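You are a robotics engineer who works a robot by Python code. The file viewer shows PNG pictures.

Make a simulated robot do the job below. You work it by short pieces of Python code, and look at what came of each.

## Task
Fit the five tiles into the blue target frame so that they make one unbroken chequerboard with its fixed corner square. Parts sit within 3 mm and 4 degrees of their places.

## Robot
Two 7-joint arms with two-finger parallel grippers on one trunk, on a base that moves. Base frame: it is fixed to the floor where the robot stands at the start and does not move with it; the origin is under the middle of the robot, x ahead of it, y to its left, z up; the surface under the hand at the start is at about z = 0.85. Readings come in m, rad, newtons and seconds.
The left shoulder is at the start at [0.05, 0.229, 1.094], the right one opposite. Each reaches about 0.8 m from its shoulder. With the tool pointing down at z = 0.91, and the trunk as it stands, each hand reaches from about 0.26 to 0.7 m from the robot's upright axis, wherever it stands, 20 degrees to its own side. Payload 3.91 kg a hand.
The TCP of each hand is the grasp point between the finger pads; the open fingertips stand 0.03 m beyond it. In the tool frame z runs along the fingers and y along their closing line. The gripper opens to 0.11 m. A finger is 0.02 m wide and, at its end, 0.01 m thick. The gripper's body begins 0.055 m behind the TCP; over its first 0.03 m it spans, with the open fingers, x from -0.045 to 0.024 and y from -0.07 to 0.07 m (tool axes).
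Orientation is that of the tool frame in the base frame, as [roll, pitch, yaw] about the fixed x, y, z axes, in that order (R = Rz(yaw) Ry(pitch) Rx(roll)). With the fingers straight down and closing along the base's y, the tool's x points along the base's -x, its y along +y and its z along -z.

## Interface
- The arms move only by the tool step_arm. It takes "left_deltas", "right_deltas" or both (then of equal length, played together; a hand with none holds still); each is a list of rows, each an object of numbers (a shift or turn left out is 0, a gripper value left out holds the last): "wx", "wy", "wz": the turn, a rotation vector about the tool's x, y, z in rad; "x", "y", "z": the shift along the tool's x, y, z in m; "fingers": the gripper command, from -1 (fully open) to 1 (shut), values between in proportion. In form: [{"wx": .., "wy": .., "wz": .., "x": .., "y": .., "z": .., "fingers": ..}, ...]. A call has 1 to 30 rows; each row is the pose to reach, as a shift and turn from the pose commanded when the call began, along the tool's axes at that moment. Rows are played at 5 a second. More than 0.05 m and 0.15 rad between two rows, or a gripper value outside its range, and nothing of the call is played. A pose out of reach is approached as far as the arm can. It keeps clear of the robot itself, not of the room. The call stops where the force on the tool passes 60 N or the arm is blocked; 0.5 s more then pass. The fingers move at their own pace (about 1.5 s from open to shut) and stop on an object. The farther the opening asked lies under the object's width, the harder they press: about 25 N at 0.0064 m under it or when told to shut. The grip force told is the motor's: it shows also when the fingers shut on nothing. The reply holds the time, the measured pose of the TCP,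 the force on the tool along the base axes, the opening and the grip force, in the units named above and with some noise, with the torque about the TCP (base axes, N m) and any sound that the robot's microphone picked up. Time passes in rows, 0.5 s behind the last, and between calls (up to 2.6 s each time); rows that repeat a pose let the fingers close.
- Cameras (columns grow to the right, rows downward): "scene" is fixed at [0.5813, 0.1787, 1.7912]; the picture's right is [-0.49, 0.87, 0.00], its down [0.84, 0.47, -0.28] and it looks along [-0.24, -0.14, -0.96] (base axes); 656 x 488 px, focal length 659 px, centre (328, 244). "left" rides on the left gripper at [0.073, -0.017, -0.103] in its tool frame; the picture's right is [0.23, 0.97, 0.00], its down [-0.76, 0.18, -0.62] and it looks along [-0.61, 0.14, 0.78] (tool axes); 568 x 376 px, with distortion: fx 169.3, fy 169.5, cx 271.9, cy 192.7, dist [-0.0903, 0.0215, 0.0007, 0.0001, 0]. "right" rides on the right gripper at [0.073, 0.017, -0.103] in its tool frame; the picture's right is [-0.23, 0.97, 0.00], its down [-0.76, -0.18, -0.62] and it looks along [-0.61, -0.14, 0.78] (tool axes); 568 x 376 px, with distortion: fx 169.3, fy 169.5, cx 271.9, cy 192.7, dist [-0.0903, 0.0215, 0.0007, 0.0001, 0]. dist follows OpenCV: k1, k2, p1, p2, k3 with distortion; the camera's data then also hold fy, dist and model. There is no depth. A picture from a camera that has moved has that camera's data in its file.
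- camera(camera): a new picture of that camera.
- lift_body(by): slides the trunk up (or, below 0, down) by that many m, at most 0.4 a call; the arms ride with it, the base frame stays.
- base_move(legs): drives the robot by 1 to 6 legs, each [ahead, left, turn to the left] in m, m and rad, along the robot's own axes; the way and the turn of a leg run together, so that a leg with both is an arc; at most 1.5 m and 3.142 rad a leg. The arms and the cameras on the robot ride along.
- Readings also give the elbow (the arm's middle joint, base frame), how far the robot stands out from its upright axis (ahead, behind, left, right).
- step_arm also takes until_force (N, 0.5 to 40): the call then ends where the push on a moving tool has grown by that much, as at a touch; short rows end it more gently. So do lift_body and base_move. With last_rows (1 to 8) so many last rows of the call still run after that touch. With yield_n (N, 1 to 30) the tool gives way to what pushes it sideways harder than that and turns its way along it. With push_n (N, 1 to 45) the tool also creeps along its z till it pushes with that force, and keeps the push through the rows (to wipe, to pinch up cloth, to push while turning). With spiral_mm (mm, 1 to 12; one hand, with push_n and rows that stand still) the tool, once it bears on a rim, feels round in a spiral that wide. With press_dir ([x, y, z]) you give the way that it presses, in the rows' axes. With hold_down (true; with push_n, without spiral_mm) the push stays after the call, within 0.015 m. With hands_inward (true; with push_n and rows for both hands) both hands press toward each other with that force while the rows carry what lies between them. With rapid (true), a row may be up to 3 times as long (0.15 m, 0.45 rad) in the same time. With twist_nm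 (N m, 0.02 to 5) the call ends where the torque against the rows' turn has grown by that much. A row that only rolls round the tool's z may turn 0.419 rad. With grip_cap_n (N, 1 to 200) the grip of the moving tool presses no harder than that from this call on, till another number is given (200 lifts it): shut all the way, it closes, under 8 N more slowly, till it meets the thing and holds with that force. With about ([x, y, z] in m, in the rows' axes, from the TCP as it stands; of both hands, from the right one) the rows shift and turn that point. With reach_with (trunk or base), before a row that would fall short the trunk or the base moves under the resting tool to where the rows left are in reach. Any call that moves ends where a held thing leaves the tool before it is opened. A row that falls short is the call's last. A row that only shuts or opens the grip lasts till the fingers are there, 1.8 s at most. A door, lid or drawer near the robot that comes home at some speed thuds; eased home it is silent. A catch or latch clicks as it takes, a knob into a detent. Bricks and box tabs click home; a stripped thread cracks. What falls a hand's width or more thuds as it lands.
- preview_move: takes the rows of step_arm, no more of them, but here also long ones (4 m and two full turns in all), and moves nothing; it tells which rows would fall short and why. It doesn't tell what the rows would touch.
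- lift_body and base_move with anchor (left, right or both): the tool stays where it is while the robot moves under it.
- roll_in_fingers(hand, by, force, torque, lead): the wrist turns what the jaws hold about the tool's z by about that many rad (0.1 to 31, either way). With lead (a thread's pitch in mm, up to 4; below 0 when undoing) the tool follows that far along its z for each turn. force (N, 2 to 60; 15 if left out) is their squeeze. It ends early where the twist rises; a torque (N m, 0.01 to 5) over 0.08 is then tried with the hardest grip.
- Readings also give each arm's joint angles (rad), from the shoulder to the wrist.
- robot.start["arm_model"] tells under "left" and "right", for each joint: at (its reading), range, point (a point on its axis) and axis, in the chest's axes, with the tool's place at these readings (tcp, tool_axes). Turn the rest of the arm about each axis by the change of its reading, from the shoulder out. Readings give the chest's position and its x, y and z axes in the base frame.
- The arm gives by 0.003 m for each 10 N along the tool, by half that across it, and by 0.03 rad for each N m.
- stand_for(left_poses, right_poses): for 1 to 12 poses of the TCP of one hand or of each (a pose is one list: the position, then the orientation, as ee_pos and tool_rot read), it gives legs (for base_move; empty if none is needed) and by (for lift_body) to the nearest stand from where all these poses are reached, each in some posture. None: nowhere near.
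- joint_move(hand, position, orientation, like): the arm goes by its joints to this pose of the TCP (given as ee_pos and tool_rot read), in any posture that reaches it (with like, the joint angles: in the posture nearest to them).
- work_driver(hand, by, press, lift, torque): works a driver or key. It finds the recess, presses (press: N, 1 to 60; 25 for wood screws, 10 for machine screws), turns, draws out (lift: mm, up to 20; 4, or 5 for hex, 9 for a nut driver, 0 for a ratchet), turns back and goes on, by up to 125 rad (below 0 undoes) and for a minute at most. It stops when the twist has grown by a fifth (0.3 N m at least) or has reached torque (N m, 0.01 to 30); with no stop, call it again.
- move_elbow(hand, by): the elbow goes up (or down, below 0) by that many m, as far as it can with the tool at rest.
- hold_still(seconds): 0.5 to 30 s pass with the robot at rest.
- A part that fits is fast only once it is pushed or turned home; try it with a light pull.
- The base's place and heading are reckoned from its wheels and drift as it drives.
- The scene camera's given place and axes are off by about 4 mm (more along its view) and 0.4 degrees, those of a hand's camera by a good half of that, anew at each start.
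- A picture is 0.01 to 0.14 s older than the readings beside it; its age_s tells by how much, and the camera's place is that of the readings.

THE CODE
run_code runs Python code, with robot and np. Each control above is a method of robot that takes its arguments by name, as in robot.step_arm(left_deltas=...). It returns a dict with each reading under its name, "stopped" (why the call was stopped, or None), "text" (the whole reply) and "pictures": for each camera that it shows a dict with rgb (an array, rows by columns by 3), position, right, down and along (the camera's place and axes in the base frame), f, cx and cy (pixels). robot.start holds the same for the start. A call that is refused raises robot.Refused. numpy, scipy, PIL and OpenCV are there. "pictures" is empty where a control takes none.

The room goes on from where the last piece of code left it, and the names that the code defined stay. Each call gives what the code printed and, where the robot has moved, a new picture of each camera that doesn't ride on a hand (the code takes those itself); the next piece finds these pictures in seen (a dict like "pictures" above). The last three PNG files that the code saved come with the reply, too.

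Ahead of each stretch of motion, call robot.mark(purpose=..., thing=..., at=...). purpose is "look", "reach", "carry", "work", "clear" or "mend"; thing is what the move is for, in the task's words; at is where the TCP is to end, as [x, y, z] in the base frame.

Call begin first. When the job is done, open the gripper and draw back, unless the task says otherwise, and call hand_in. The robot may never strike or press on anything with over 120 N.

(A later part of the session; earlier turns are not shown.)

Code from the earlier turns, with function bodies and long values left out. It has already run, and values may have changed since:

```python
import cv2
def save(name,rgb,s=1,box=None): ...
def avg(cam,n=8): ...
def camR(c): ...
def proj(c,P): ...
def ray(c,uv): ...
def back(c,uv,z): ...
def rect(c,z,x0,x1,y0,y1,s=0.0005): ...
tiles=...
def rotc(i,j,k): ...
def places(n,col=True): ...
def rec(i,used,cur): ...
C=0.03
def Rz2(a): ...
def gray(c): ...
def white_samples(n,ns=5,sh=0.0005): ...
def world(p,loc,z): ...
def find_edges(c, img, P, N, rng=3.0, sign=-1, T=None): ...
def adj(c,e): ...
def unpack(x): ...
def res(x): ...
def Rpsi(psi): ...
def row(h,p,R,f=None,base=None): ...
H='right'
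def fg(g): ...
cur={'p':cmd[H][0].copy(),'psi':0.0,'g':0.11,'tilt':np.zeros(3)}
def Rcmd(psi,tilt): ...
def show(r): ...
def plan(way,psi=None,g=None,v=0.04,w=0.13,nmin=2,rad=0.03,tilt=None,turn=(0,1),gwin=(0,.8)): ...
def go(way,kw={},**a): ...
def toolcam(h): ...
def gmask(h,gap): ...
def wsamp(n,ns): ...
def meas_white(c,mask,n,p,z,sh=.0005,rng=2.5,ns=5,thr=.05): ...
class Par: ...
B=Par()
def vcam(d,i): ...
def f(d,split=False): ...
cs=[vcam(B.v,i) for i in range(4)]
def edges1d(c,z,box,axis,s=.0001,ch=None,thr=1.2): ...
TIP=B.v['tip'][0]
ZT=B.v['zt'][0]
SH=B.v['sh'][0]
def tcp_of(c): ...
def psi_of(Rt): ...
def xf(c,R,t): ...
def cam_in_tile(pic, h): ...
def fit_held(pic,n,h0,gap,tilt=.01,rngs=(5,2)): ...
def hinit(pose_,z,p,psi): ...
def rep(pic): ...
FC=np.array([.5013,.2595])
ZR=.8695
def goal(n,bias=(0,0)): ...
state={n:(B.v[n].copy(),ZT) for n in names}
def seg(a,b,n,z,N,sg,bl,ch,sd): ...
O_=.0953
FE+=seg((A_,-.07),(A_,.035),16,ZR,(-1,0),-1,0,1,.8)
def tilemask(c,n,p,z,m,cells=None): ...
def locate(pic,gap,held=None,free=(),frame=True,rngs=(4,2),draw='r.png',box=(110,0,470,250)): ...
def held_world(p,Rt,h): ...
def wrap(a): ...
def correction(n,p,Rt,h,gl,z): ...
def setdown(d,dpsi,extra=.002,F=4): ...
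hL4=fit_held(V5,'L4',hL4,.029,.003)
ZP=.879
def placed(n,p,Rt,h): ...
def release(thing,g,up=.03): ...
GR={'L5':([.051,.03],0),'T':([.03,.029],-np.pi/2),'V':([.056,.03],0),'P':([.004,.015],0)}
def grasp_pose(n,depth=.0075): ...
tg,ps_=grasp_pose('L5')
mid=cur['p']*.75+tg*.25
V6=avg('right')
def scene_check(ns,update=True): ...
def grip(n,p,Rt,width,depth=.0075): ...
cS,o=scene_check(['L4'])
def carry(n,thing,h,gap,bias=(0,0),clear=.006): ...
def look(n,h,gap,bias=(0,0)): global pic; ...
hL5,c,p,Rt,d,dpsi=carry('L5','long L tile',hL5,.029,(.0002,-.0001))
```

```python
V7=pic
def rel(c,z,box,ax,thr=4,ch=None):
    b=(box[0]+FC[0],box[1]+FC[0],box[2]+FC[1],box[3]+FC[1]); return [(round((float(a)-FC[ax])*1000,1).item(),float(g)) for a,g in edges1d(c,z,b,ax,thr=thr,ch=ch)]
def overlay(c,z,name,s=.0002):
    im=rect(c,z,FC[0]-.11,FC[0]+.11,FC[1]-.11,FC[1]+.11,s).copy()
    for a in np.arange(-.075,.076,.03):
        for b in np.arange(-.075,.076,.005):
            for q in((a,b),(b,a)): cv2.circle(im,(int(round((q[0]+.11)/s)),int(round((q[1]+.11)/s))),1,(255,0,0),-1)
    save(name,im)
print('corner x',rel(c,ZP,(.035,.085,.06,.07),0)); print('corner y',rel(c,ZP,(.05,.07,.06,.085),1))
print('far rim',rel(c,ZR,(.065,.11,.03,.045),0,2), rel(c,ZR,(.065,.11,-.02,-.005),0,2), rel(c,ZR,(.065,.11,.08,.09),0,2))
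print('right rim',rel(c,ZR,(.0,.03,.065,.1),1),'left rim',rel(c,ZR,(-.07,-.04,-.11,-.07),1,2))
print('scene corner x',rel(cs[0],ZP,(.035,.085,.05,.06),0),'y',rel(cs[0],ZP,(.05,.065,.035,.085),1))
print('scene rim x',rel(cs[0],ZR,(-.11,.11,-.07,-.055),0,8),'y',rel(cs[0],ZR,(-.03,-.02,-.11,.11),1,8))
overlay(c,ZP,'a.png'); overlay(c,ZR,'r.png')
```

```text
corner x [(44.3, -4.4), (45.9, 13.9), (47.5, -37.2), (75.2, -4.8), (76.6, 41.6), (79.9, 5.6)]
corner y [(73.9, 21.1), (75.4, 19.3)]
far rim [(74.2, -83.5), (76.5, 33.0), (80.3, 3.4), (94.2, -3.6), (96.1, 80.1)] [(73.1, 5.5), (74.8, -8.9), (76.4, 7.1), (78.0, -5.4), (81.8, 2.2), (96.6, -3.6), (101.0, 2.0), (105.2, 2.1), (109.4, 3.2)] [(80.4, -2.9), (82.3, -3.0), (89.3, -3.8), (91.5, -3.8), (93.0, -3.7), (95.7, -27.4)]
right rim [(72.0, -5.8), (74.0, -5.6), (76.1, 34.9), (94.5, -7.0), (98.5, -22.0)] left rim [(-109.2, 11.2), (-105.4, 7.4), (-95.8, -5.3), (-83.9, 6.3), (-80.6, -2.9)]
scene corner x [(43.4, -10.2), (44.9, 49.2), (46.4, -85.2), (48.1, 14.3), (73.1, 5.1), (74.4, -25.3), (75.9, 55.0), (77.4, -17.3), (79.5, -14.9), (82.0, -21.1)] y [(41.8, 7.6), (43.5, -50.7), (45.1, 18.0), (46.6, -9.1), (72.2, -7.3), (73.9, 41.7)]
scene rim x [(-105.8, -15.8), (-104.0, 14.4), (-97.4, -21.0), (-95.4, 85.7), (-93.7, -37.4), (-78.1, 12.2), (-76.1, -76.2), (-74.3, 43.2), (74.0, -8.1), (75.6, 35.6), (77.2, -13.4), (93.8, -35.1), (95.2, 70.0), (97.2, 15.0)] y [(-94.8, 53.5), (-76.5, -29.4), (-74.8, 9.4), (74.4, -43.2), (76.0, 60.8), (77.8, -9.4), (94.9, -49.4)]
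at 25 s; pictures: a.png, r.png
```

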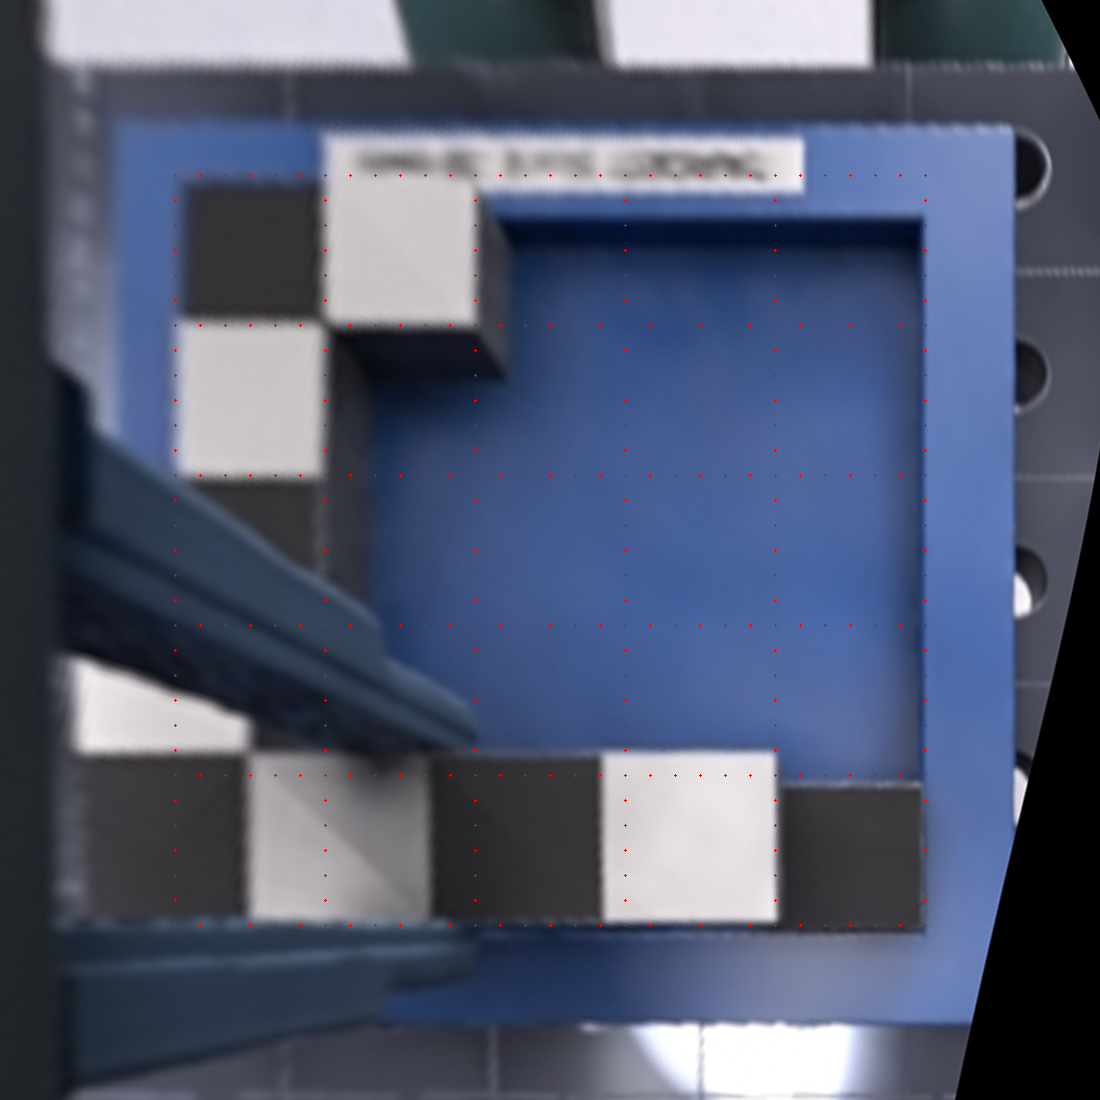

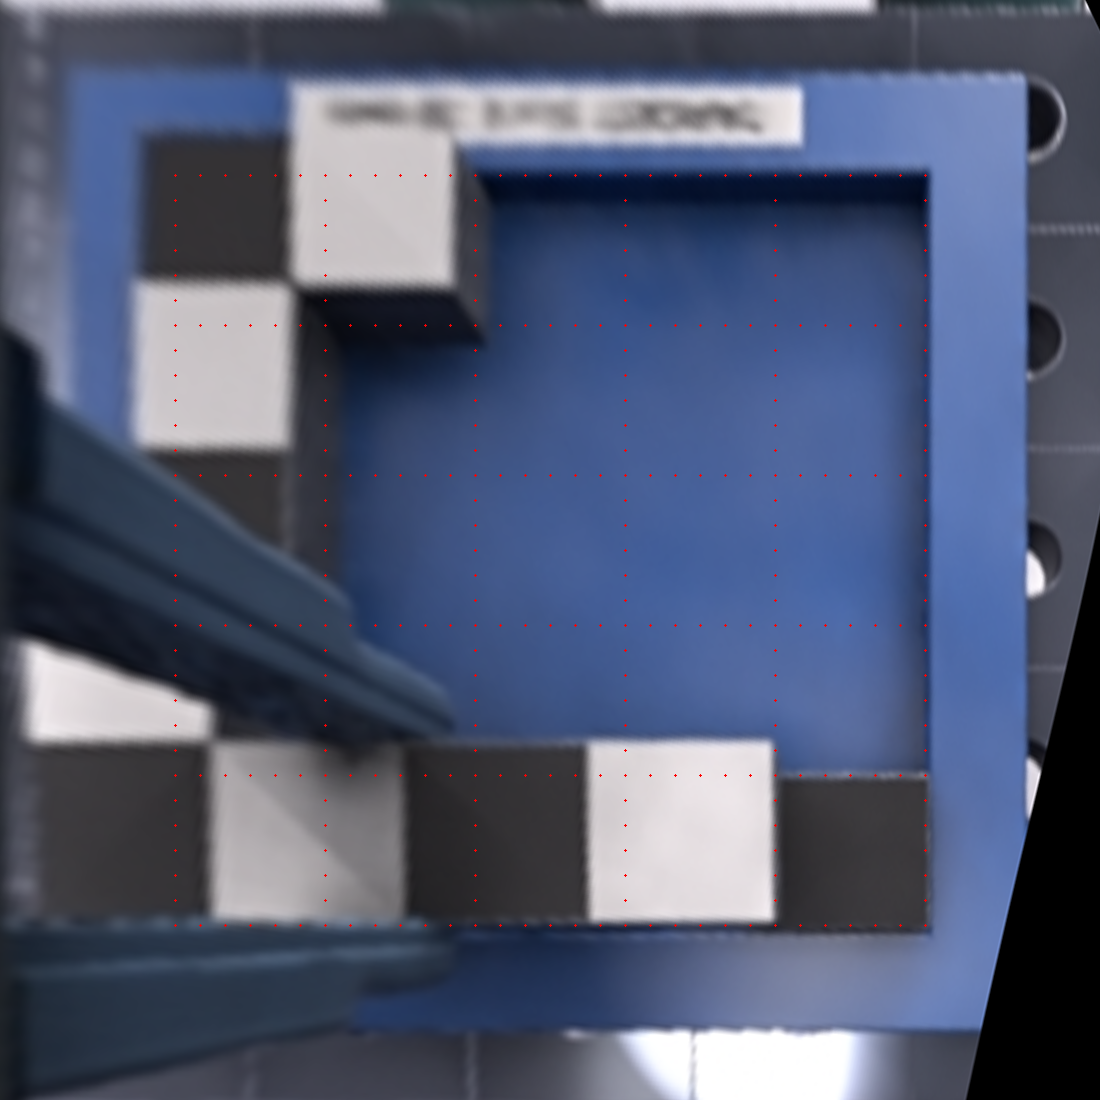

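```python
def setdown(d,dpsi,extra=.002,F=4):
    p0=cur['p'].copy(); base=(p0,Rcmd(cur['psi'],cur['tilt'])); R=Rcmd(cur['psi']+dpsi,cur['tilt']); dz=d[2]-extra
    n=int(np.ceil((-dz-.003)/.0035)); zs=np.r_[-.001,np.linspace(-.003,dz,n+1)]
    r=robot.step_arm(right_deltas=[row(H,p0+[d[0],d[1],z],R,None,base) for z in zs],until_force=F)
    cur['p']=p0+[d[0],d[1],dz]; cur['psi']+=dpsi; show(r); return r
FE+=seg((O_,-.09),(O_,.09),24,ZR,(1,0),-1,0,1,.4)
r=setdown(d+[.0005,-.0002,0],dpsi*.7)
hL5,c,p,Rt,d,dpsi=look('L5',hL5,.029)
```

```text
stop stopped in row 8 (right hand): the force on the tool changed by as much as was asked; the commanded pose now lies on the row's line, as far along as the tool got t 27.3 pos [0.5615, 0.2387, 0.903] rot [-3.138, 0.001, 1.58] F [-0.8, -0.5, 0.1] Tq [-0.02, -0.03, 0.03] gap 0.0279 22.0 cmd [0.562  0.2388 0.898 ] -1.5673
L5 in hand [-0.0505 -0.0298 -0.004  -0.021  -0.0023 -0.0025] sd [0.0001 0.     0.0012 0.0001 0.0038 0.0024] 54 rms px 0.075
e [ 0.0014  0.0013  0.001  -0.0014 -0.0063 -0.0022] sd [0.0003 0.0002 0.0002 0.0013 0.0016 0.0007] ['L4'] [(28, 0.77), (23, 1.36), (59, 0.37)]
tcp [0.562  0.2396 0.9028] -1.5634 [ 0.0041 -0.0002 -1.    ]
tile centre [0.5561 0.2359 0.8818] normal [-0.0019  0.0027  1.    ] move [-0.0008 -0.0005 -0.0028] turn -0.0034
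at 27 s; pictures: scene, r.png, l.png
```

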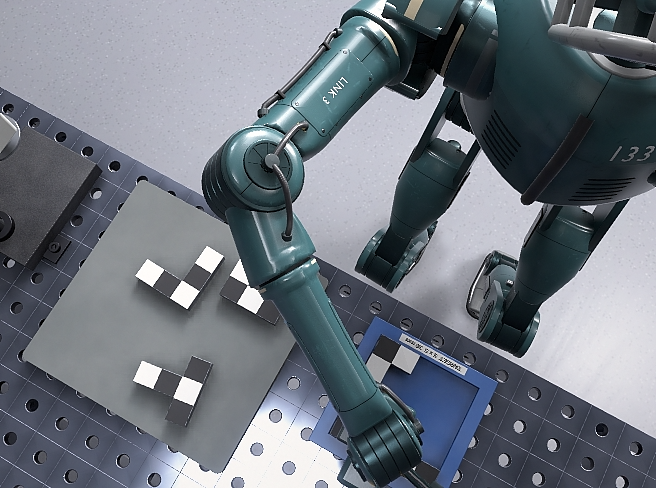

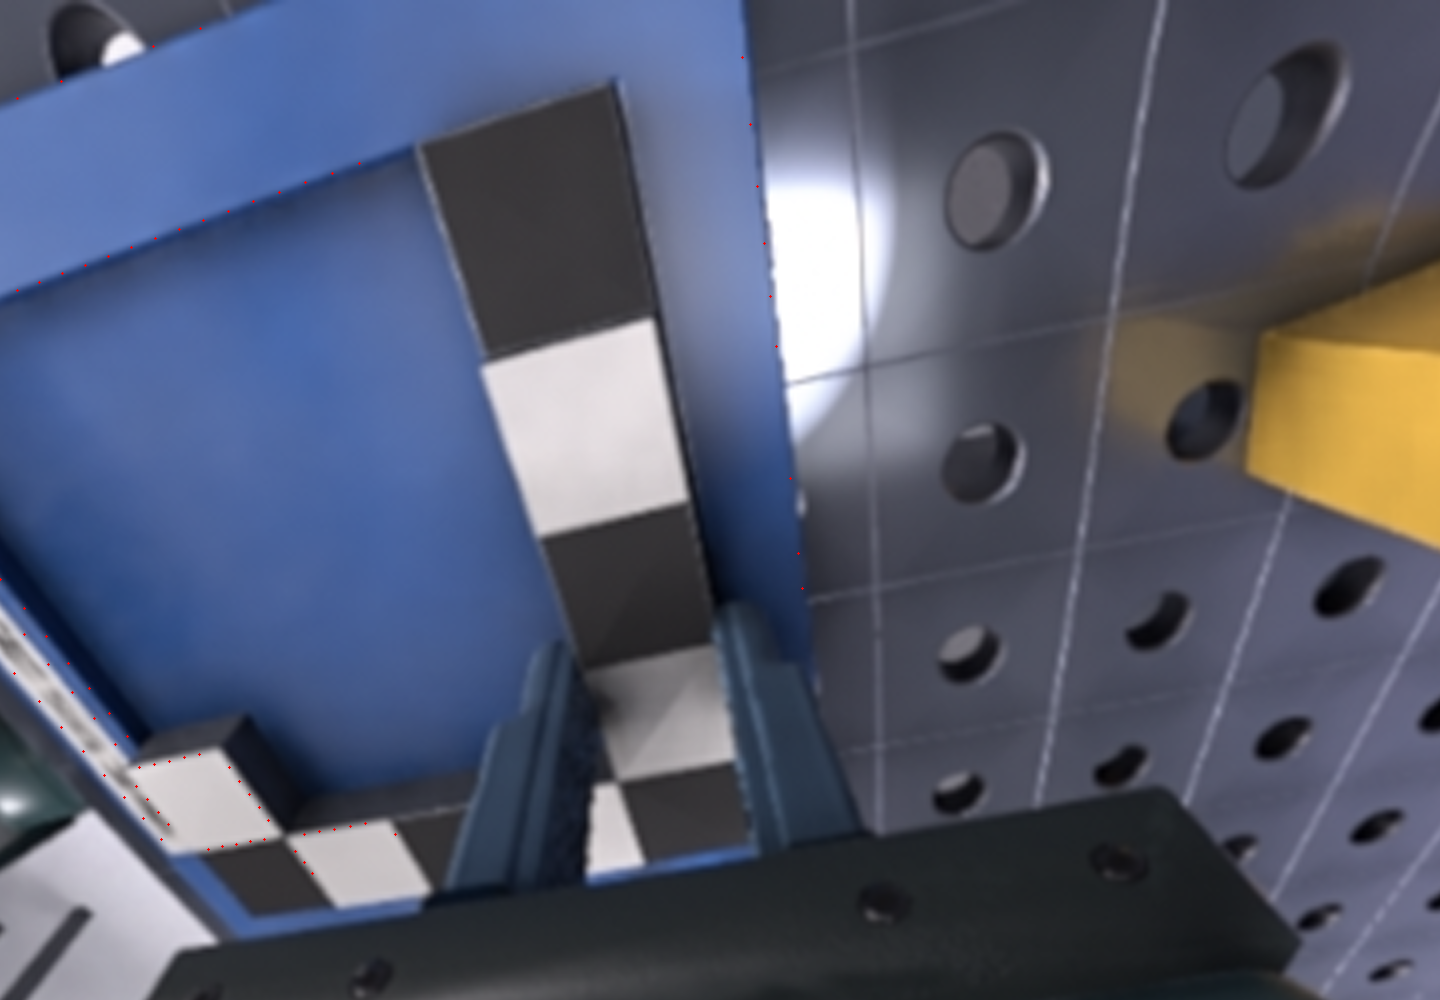

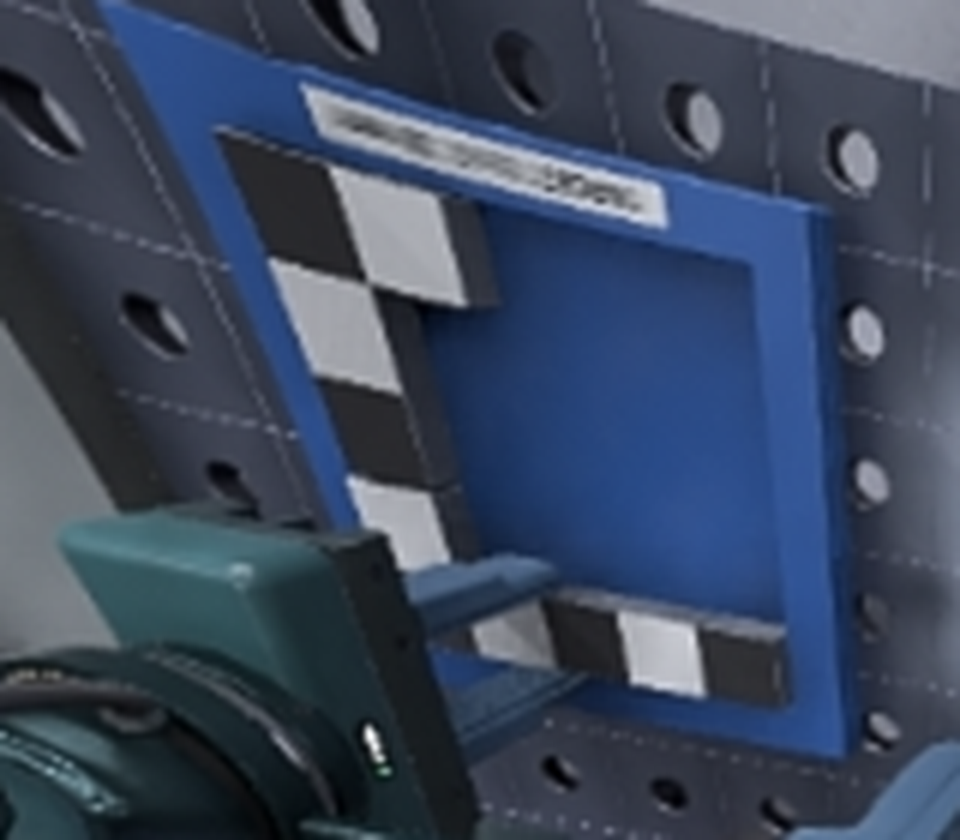

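```python
placed('L5',p,Rt,hL5); cur['p'][2]-=.0008
release('long L tile',.046,.025)
tg,ps_=grasp_pose('T',.0095); robot.mark(purpose='reach',thing='T tile',at=tg.tolist())
mid=cur['p']*.75+tg*.25; mid[2]=.945
r=go([mid,tg+[0,0,.03]],psi=ps_)
pic=avg('right'); c,p,Rt,Q=locate(pic,.046,frame=False); print(tg-p,ps_-psi_of(Rt))
cS,o=scene_check(['L4','L5']); overlay(cS,ZP,'a.png',.00025)
```

```text
stop None t 29.0 pos [0.5612, 0.2399, 0.9289] rot [-3.138, 0.001, 1.58] F [-0.3, 0.7, -0.2] Tq [0.02, -0.03, -0.05] gap 0.0463 0.1 cmd [0.562  0.2396 0.927 ] -1.5673
stop None t 31.4 pos [0.6235, -0.0383, 0.937] rot [-3.136, -0.006, 1.712] F [-0.4, 1.0, 0.3] Tq [-0.01, 0.0, 0.01] gap 0.0463 0.0 cmd [ 0.6238 -0.0361  0.9369] -1.4289
e [ 0.0006 -0.0002 -0.0011  0.0009 -0.0025  0.0004] sd [0.0002 0.0002 0.0002 0.0012 0.0011 0.0006] ['V', 'P', 'T'] [(40, 0.35), (40, 0.19), (40, 0.16)]
tcp [ 0.6245 -0.0378  0.9368] -1.4291 [-0.0049  0.0053 -1.    ]
[-0.0008  0.0017 -0.0298] 0.00024003297140429147
L4 off mm [-0.47 -0.  ] deg -0.48 40 rms 0.08
L5 off mm [-0.77  0.23] deg 0.94 60 rms 0.1
at 31 s; pictures: scene, r.png, a.png
```

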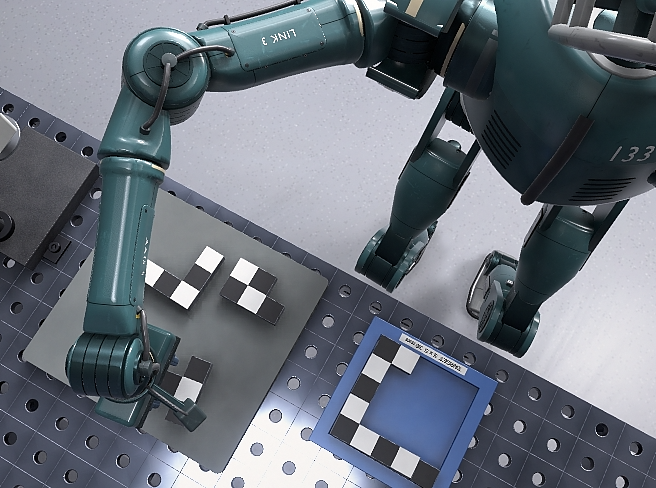

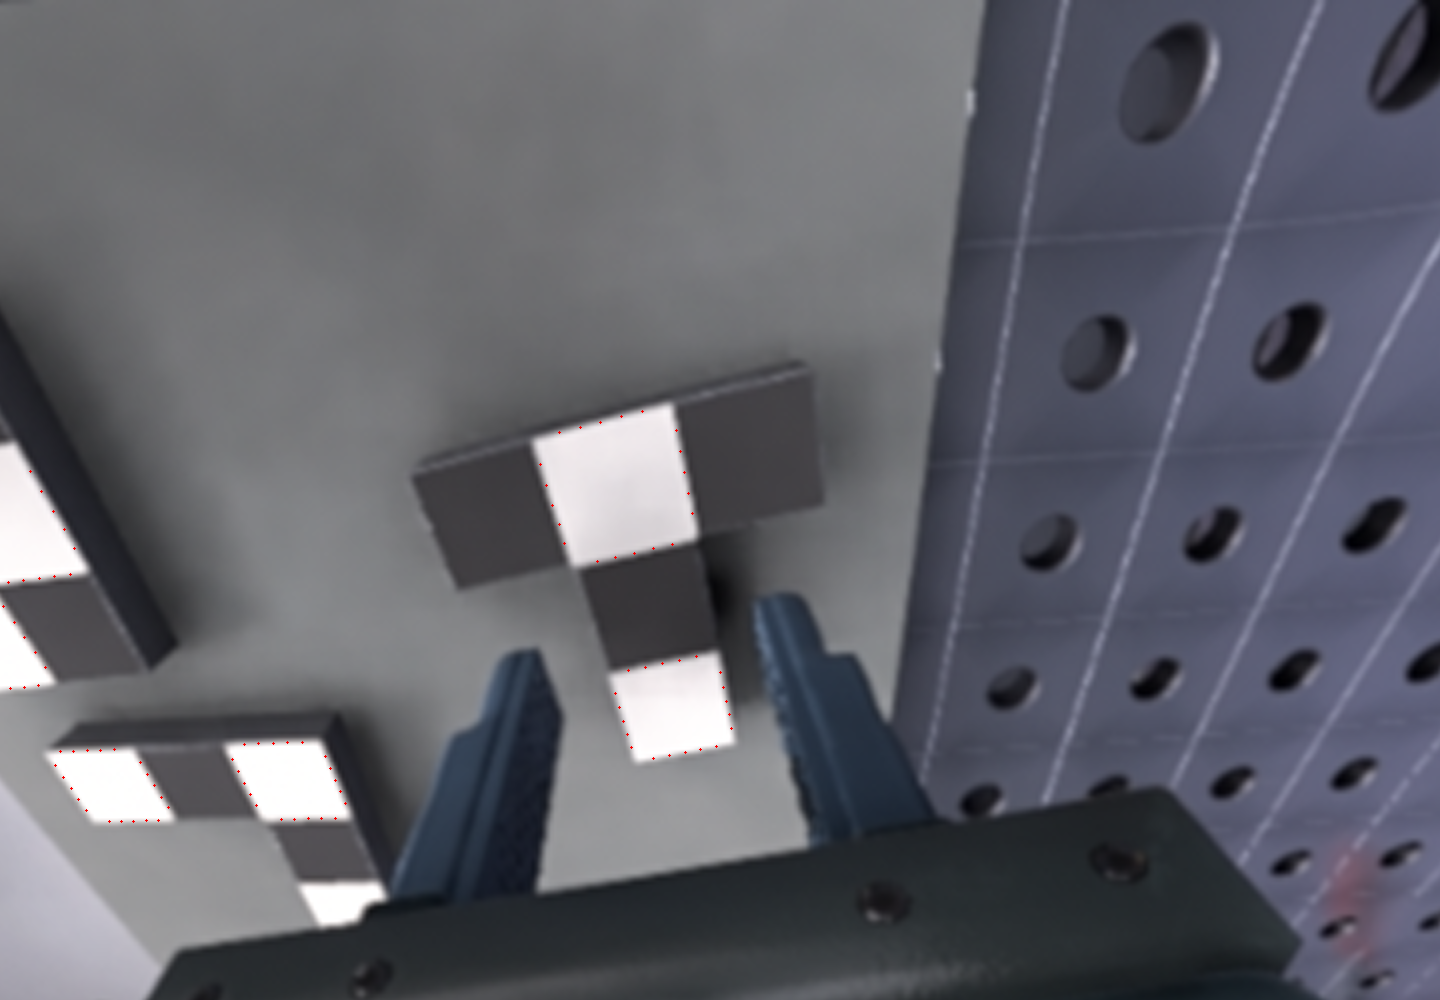

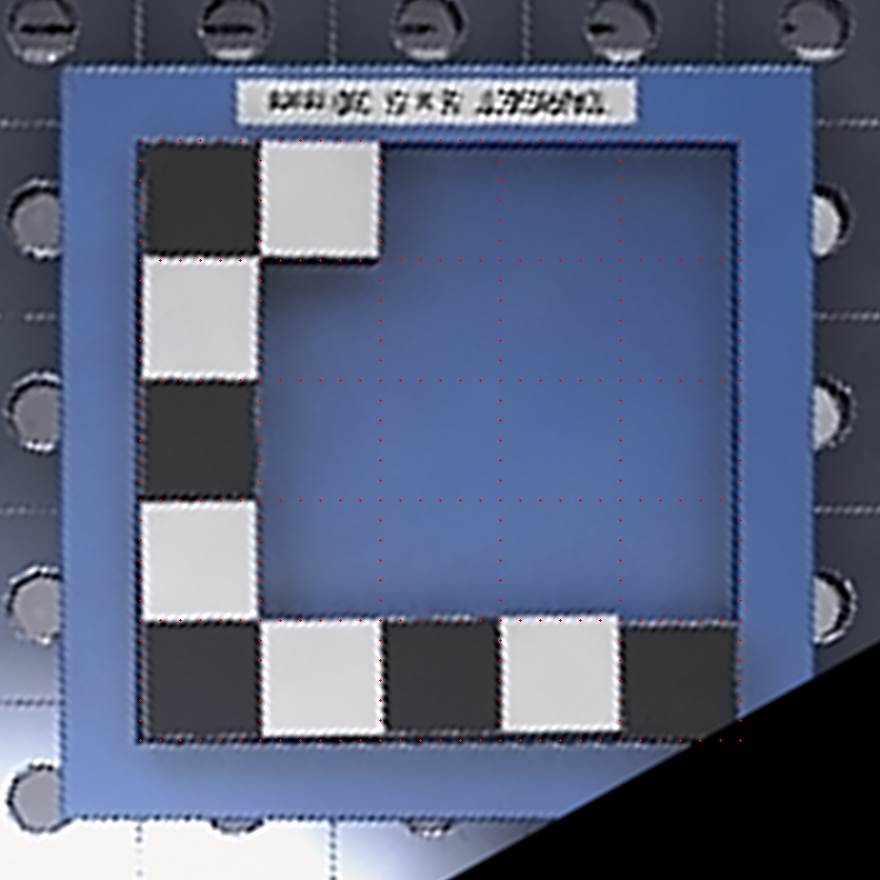

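```python
state['L5']=(o['L5'],ZP)
hT=grip('T',p,Rt,.029,.0095)
if abs(hT[3]+.0205)<.003:
    hT,c,p,Rt,d,dpsi=carry('T','T tile',hT,.029,(-.0005,.0004))
    overlay(c,ZR,'a.png')
    print('near rim',rel(c,ZR,(-.1,-.065,.055,.07),0),'right rim',rel(c,ZR,(-.02,.0,.065,.1),1),'left',rel(c,ZR,(-.093,-.08,-.11,-.04),1)); print('L4 end',rel(c,ZP,(-.0735,-.07,-.03,-.005),1))
```

```text
stop None t 33.1 pos [0.6215, -0.0365, 0.9076] rot [-3.136, -0.005, 1.71] F [-0.4, 0.2, 0.3] Tq [-0.03, -0.01, -0.02] gap 0.0282 22.3 cmd [ 0.6238 -0.0361  0.9069] -1.4288
T in hand [ 0.0304 -0.0299  1.5701 -0.0201  0.0003  0.    ] sd [0.0001 0.0001 0.0014 0.0002 0.0029 0.0025] 50 rms px 0.05
stop None t 37.0 pos [0.4694, 0.2887, 0.9225] rot [3.135, -0.003, -3.14] F [-0.1, 1.1, -0.3] Tq [0.01, -0.02, 0.04] gap 0.0282 22.7 cmd [0.4704 0.2898 0.9211] 0.0007
T in hand [ 0.0307 -0.03    1.5701 -0.0205 -0.0004  0.    ] sd [0.0001 0.0001 0.0014 0.0002 0.0038 0.003 ] 50 rms px 0.085
e [ 0.      0.0002  0.     -0.001   0.0003  0.0007] sd [0.0003 0.0001 0.0002 0.0006 0.0016 0.0007] ['V', 'P', 'L4', 'L5'] [(29, 0.18), (30, 0.19), (32, 0.77), (4, 0.18), (30, 0.64), (36, 1.11)]
tcp [0.4682 0.2895 0.9209] 0.0045 [-0.0034  0.0051 -1.    ]
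tile centre [0.4568 0.2896 0.9005] normal [ 0.0034 -0.0047  1.    ] move [ 0.002   0.0002 -0.0215] turn -0.0039
near rim [(-96.3, 46.7), (-94.2, -27.3), (-76.3, -28.7), (-74.4, 68.3), (-69.4, -56.5)] right rim [(67.4, -12.1), (73.6, -4.9), (76.0, 22.4), (95.4, -12.0)] left [(-105.8, 12.1), (-103.4, -12.1), (-96.0, 8.1), (-51.3, 39.7), (-43.1, -14.9), (-40.8, 6.1)]
L4 end [(-24.0, -31.1), (-21.4, -7.7)]
at 37 s; pictures: scene, r.png, l.png, a.png
```

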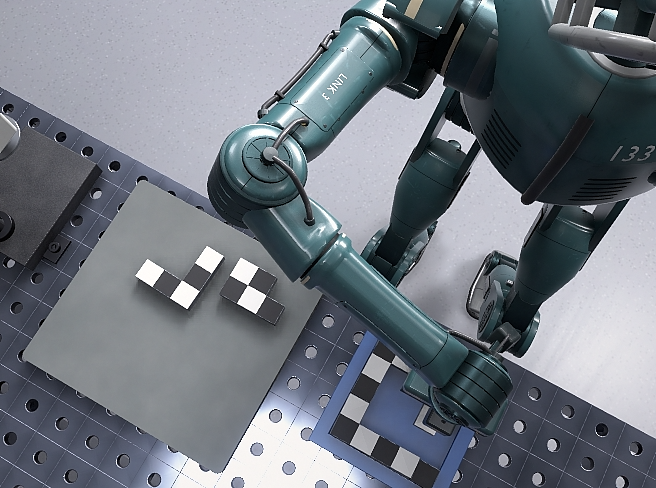

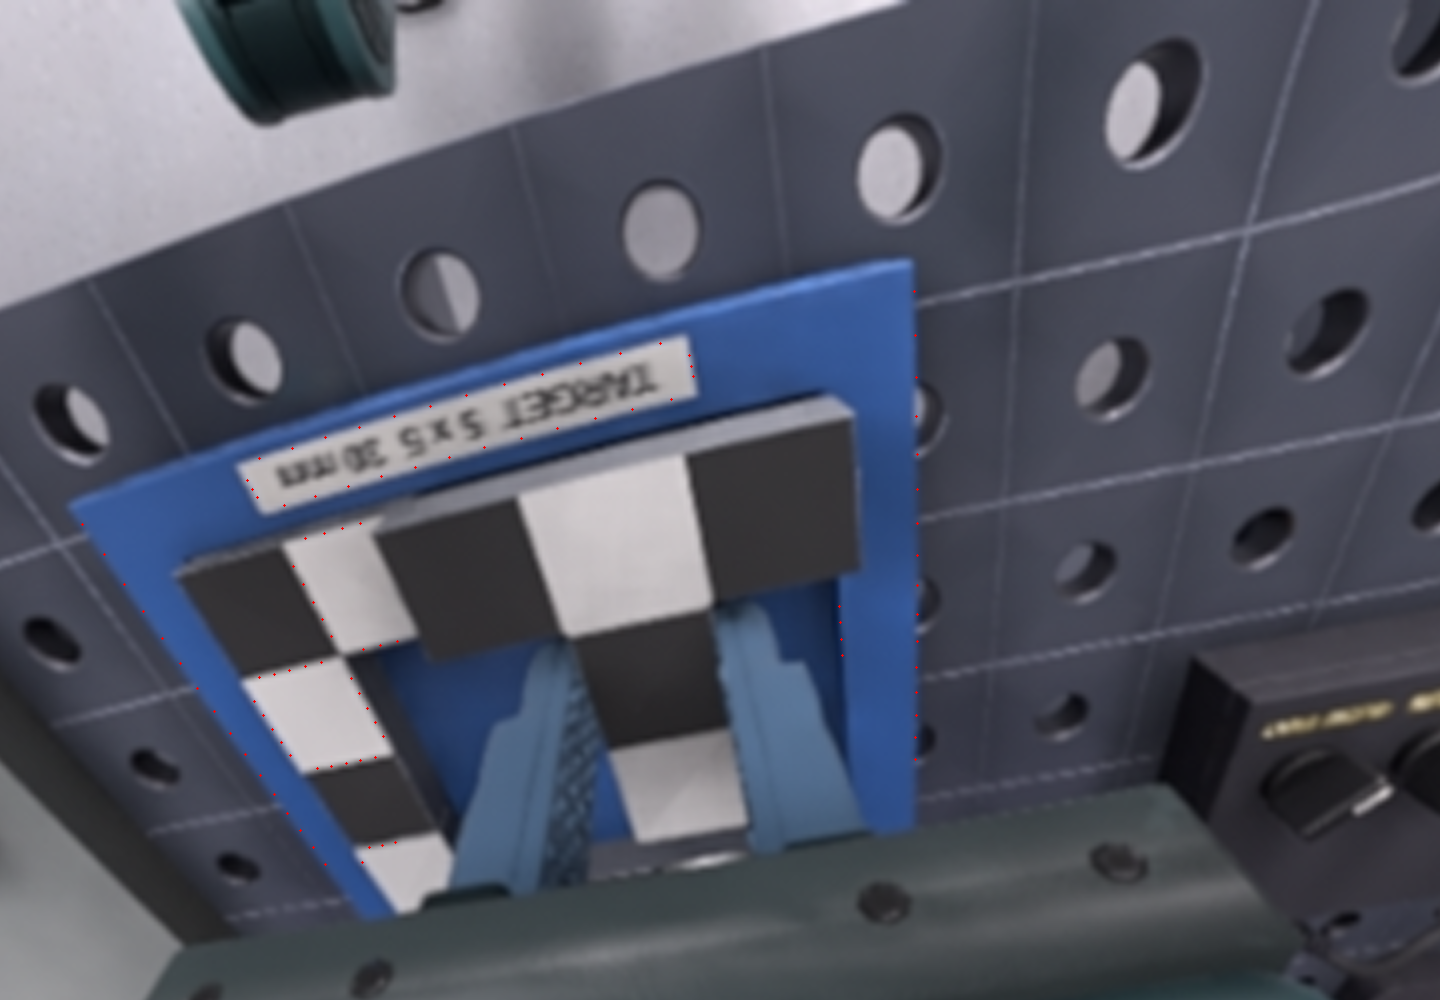

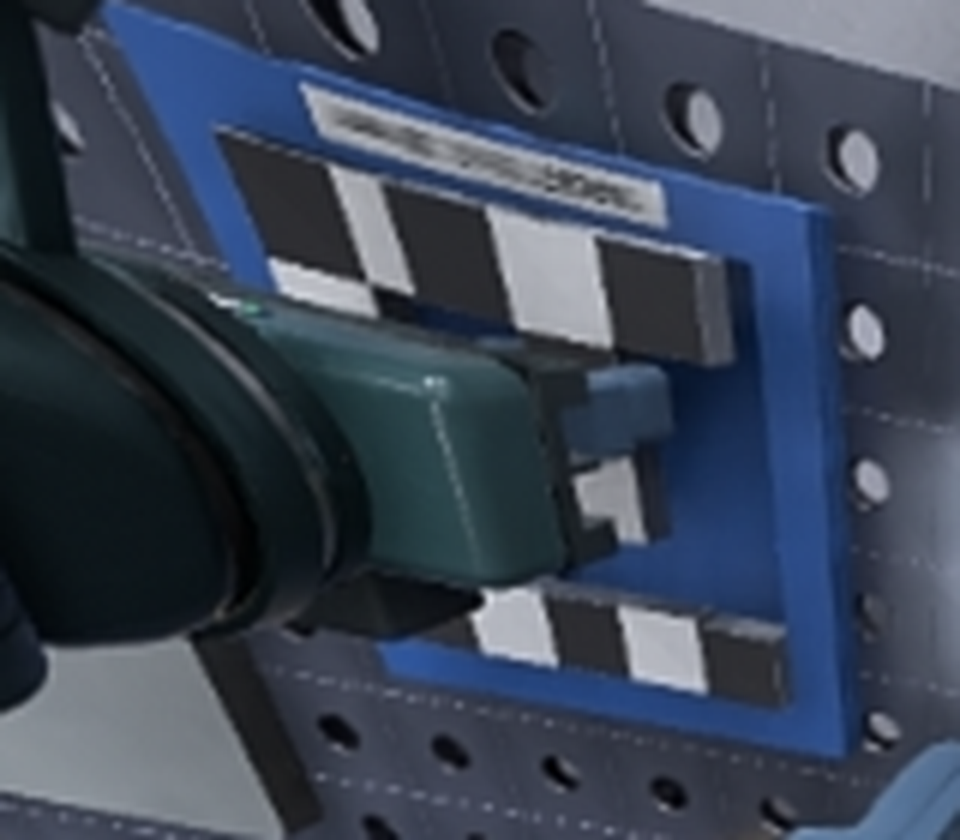

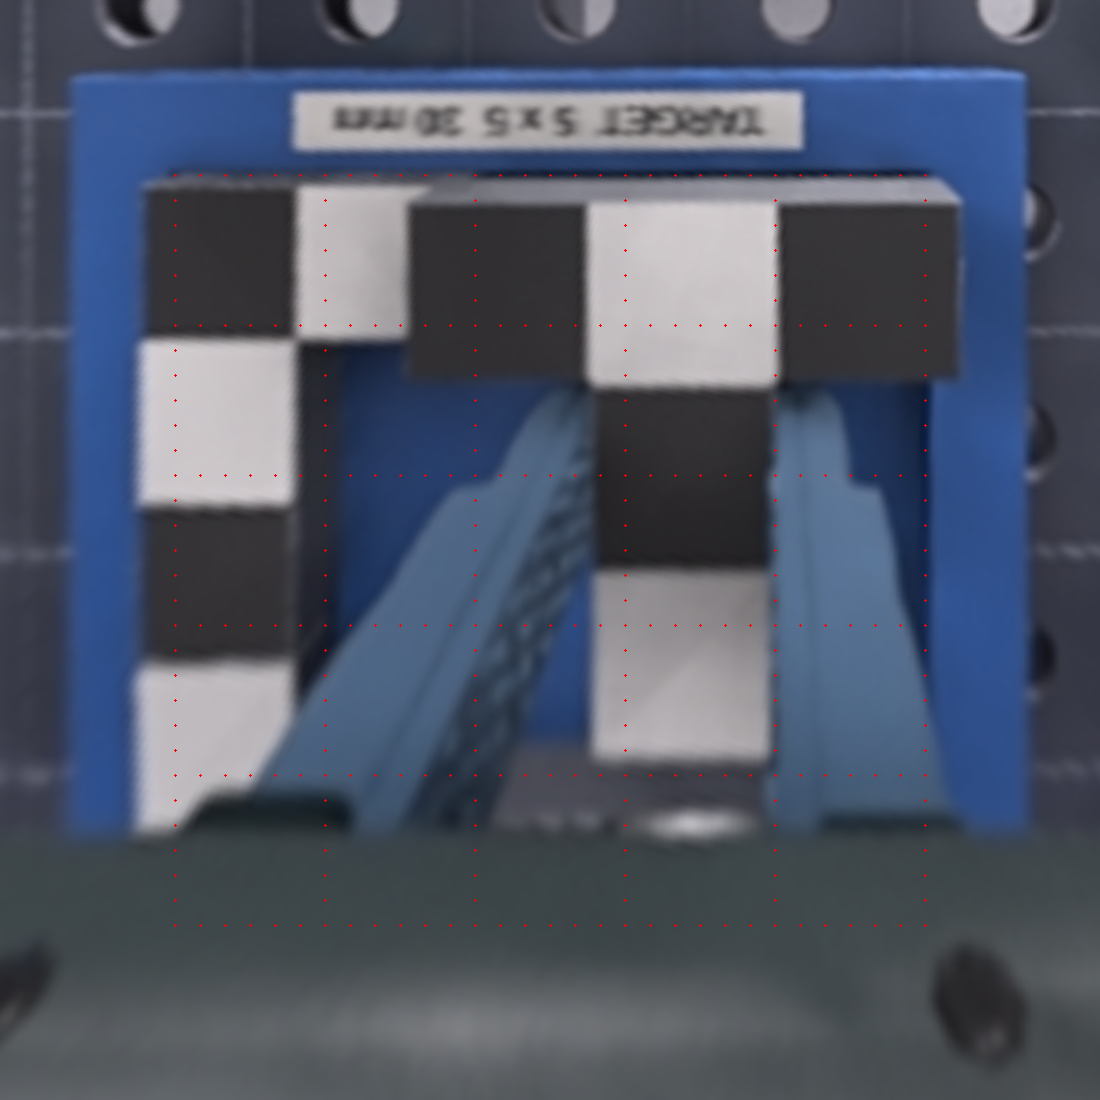

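```python
r=setdown(d+[.0002,0,0],dpsi*.5)
hT,c,p,Rt,d,dpsi=look('T',hT,.029)
overlay(c,ZP,'a.png')
print('L4|T',rel(c,ZP,(-.07,-.05,-.03,.085),1)); print('near',rel(c,ZR,(-.085,-.065,.055,.07),0),rel(c,ZR,(-.085,-.065,-.01,.005),0))
```

```text
stop stopped in row 8 (right hand): the force on the tool changed by as much as was asked; the commanded pose now lies on the row's line, as far along as the tool got t 39.4 pos [0.4724, 0.2904, 0.8999] rot [3.135, -0.003, -3.14] F [-0.1, 0.3, 1.1] Tq [-0.06, 0.02, 0.01] gap 0.0282 22.7 cmd [0.4704 0.2897 0.8974] -0.0012
T in hand [ 0.0303 -0.0299  1.5701 -0.0199  0.0011 -0.0016] sd [0.0001 0.0001 0.0014 0.0002 0.0038 0.003 ] 50 rms px 0.065
e [-0.0009  0.0006 -0.     -0.0004 -0.0003  0.0026] sd [0.0002 0.0001 0.0001 0.0007 0.0017 0.0008] ['V', 'P', 'L4'] [(13, 0.09), (20, 0.29), (35, 0.52), (30, 0.6), (34, 0.84)]
tcp [0.4717 0.29   0.8995] 0.004 [-0.0047  0.0042 -1.    ]
tile centre [0.4599 0.2902 0.8796] normal [ 0.0031 -0.0052  1.    ] move [-0.0006 -0.0008 -0.0006] turn -0.0033
L4|T [(-15.0, -72.2), (15.3, 78.8), (45.9, -88.3), (74.4, 16.9), (75.8, -6.0)]
near [(-76.4, -25.4), (-74.8, 25.0), (-72.4, 23.8), (-70.7, -47.3)] [(-84.4, 12.7), (-83.0, 21.0), (-80.2, -67.4), (-76.2, -22.9), (-74.6, 15.3), (-72.1, 16.7), (-70.4, -27.3)]
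at 39 s; pictures: scene, r.png, l.png, a.png
```

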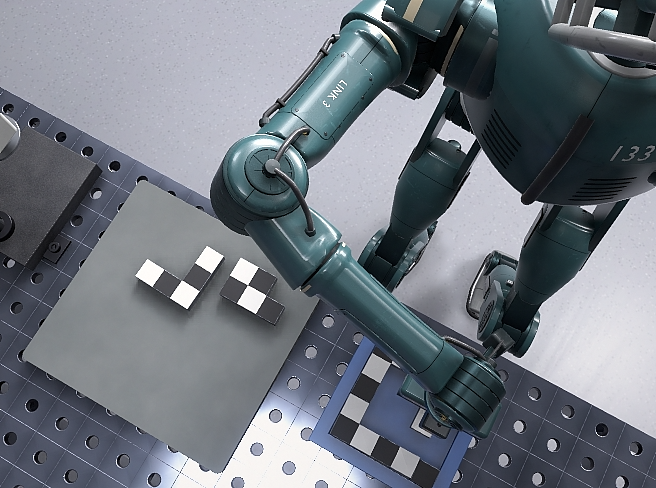

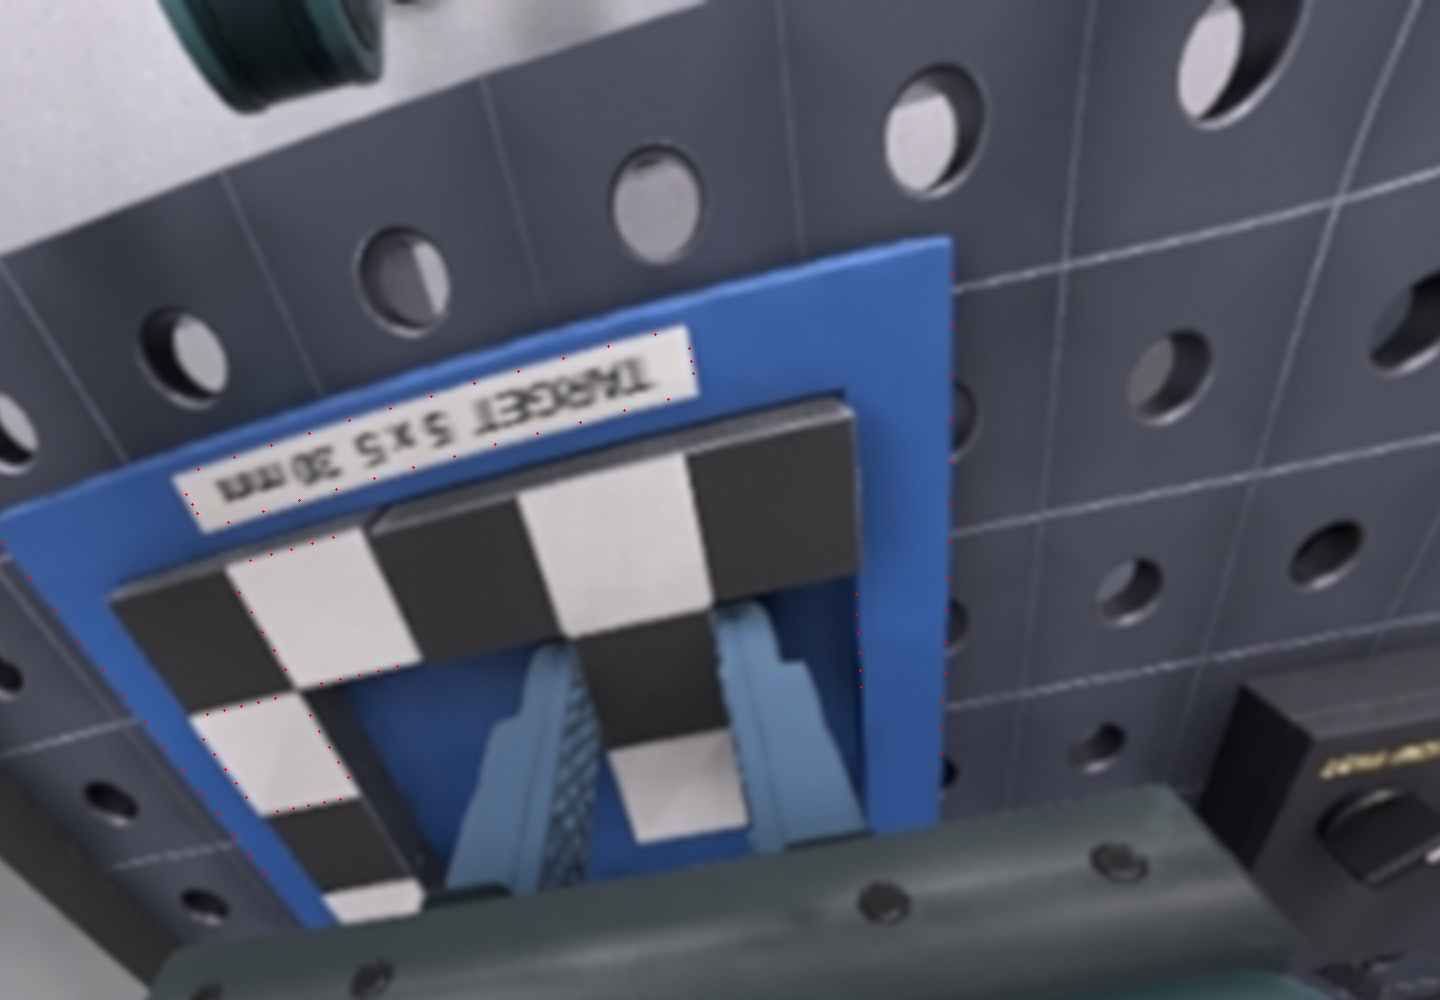

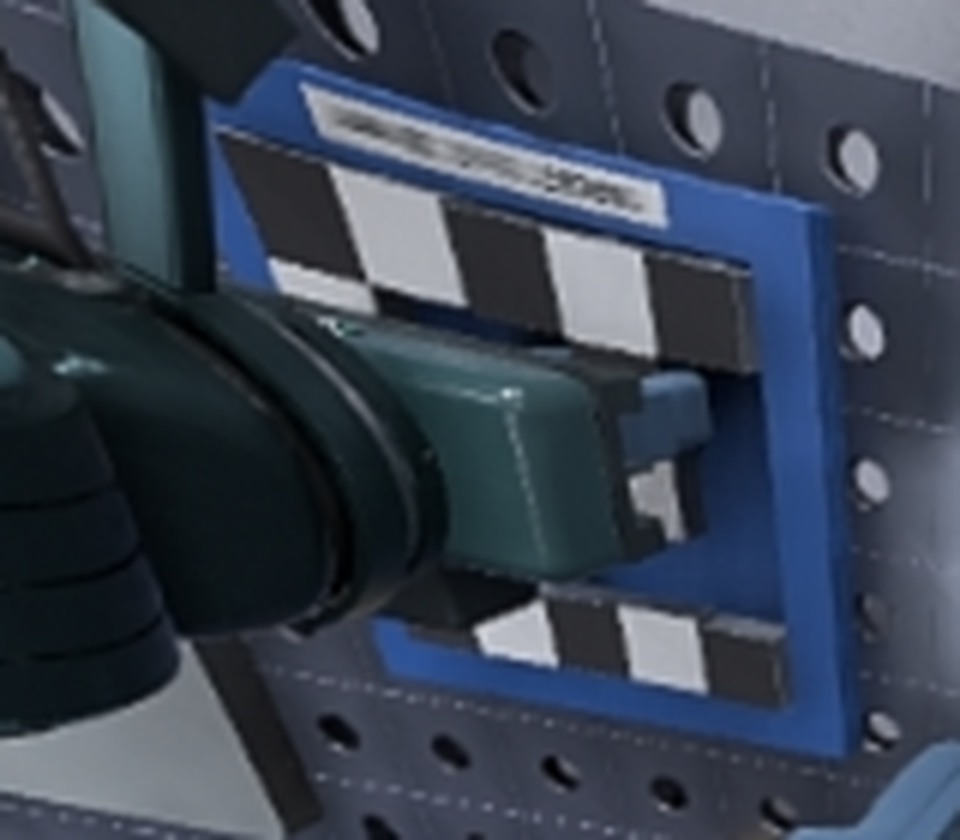

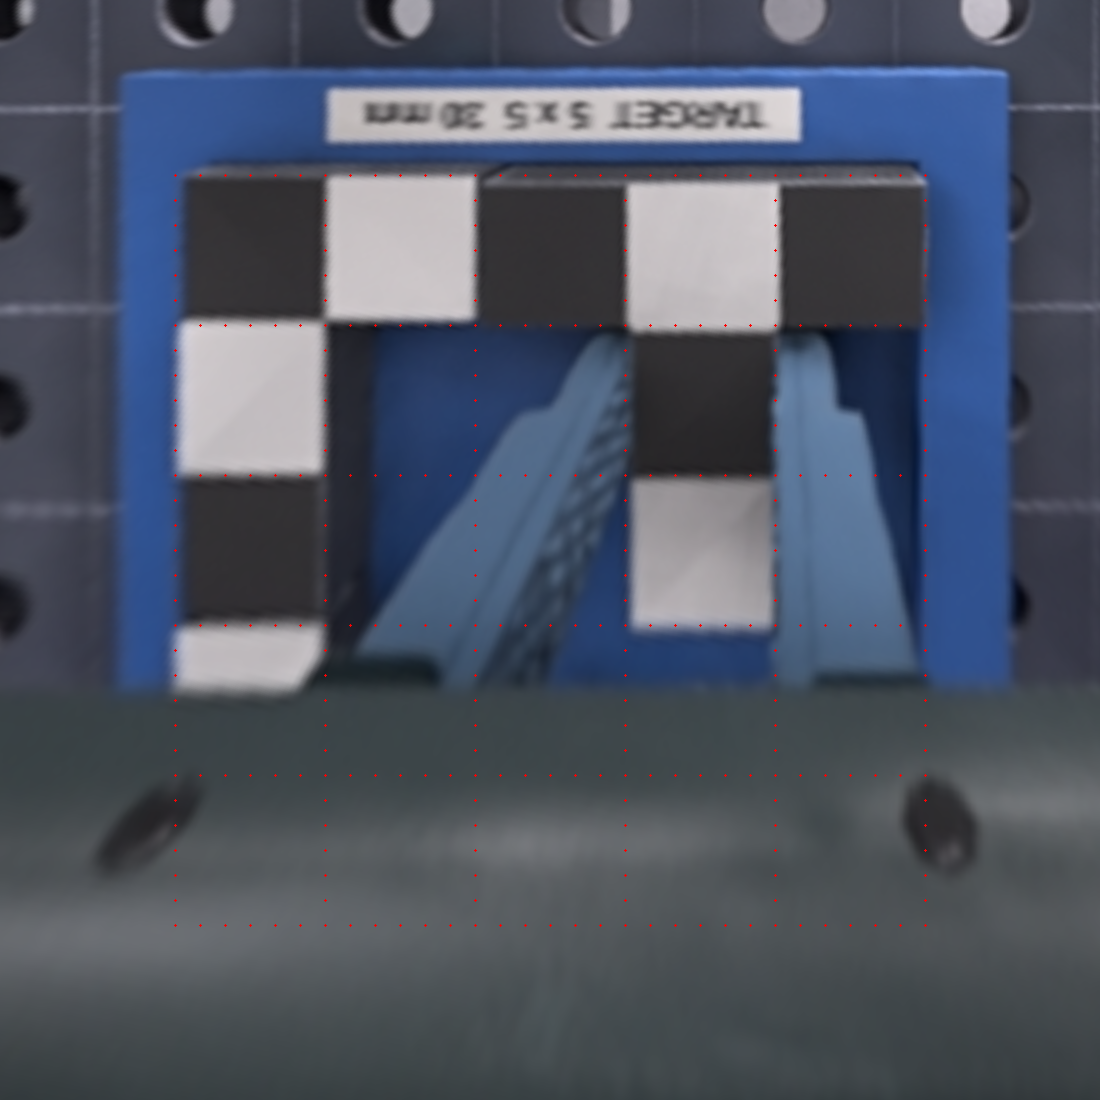

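```python
r=go([cur['p']+[-.0017,0,0]],nmin=1)
hT,c,p,Rt,d,dpsi=look('T',hT,.029)
placed('T',p,Rt,hT)
if d[0]>.0003:
    release('T tile',.044,.027)
    GR['V']=([.057,.03],0)
    tg,ps_=grasp_pose('V',.007); robot.mark(purpose='reach',thing='V tile',at=tg.tolist())
    mid=cur['p']*.75+tg*.25; mid[2]=.948
    r=go([mid,tg+[0,0,.028]],psi=ps_,g=.106)
    pic=avg('right'); c,p,Rt,Q=locate(pic,.106,frame=False); print(tg-p,ps_-psi_of(Rt))
    cS,o=scene_check(['L4','L5','T']); overlay(cS,ZP,'a.png',.00025)
```

```text
stop None t 40.0 pos [0.4709, 0.2898, 0.9] rot [3.135, -0.003, -3.14] F [1.8, -0.8, 0.3] Tq [-0.02, -0.01, 0.0] gap 0.0282 22.6 cmd [0.47   0.29   0.8995] -0.0012
T in hand [ 0.0304 -0.0299  1.5697 -0.0201  0.0011 -0.0007] sd [0.0001 0.0001 0.0015 0.0002 0.0038 0.003 ] 49 rms px 0.057
e [ 0.0002 -0.0001 -0.001  -0.0015  0.0003  0.0016] sd [0.0002 0.0001 0.0001 0.0007 0.0017 0.0008] ['V', 'P', 'L4'] [(14, 0.08), (20, 0.3), (35, 0.79), (30, 0.76), (34, 0.71)]
tcp [0.47   0.2902 0.8995] 0.0044 [-0.0024  0.0044 -1.    ]
tile centre [0.4584 0.2904 0.8795] normal [ 0.0016 -0.0055  1.    ] move [ 0.0009 -0.0009 -0.0005] turn -0.0033
stop None t 41.5 pos [0.4694, 0.29, 0.9269] rot [3.135, -0.001, -3.14] F [0.4, -0.9, 0.2] Tq [-0.01, 0.0, 0.01] gap 0.0443 0.1 cmd [0.47   0.2902 0.9265] -0.0012
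stop None t 44.8 pos [0.5067, -0.1104, 0.9366] rot [3.138, -0.001, 3.094] F [-0.4, 0.0, 0.0] Tq [-0.01, 0.04, 0.02] gap 0.1054 0.1 cmd [ 0.5072 -0.1089  0.9374] -0.0503
e [ 0.001  -0.0001  0.0009  0.0001 -0.0007  0.0014] sd [0.0003 0.0002 0.0001 0.0013 0.0018 0.0007] ['V', 'P'] [(60, 0.2), (40, 0.19)]
tcp [ 0.5074 -0.1105  0.9365] -0.0476 [-0.0005  0.0016 -1.    ]
[-0.0002  0.0015 -0.0271] -0.0027230832722359294
L4 off mm [-0.48 -0.02] deg -0.44 40 rms 0.07
L5 off mm [-0.76  0.22] deg 0.95 60 rms 0.1
T off mm [-0.66  0.59] deg 0.09 40 rms 0.06
at 45 s; pictures: scene, l.png, r.png, a.png
```

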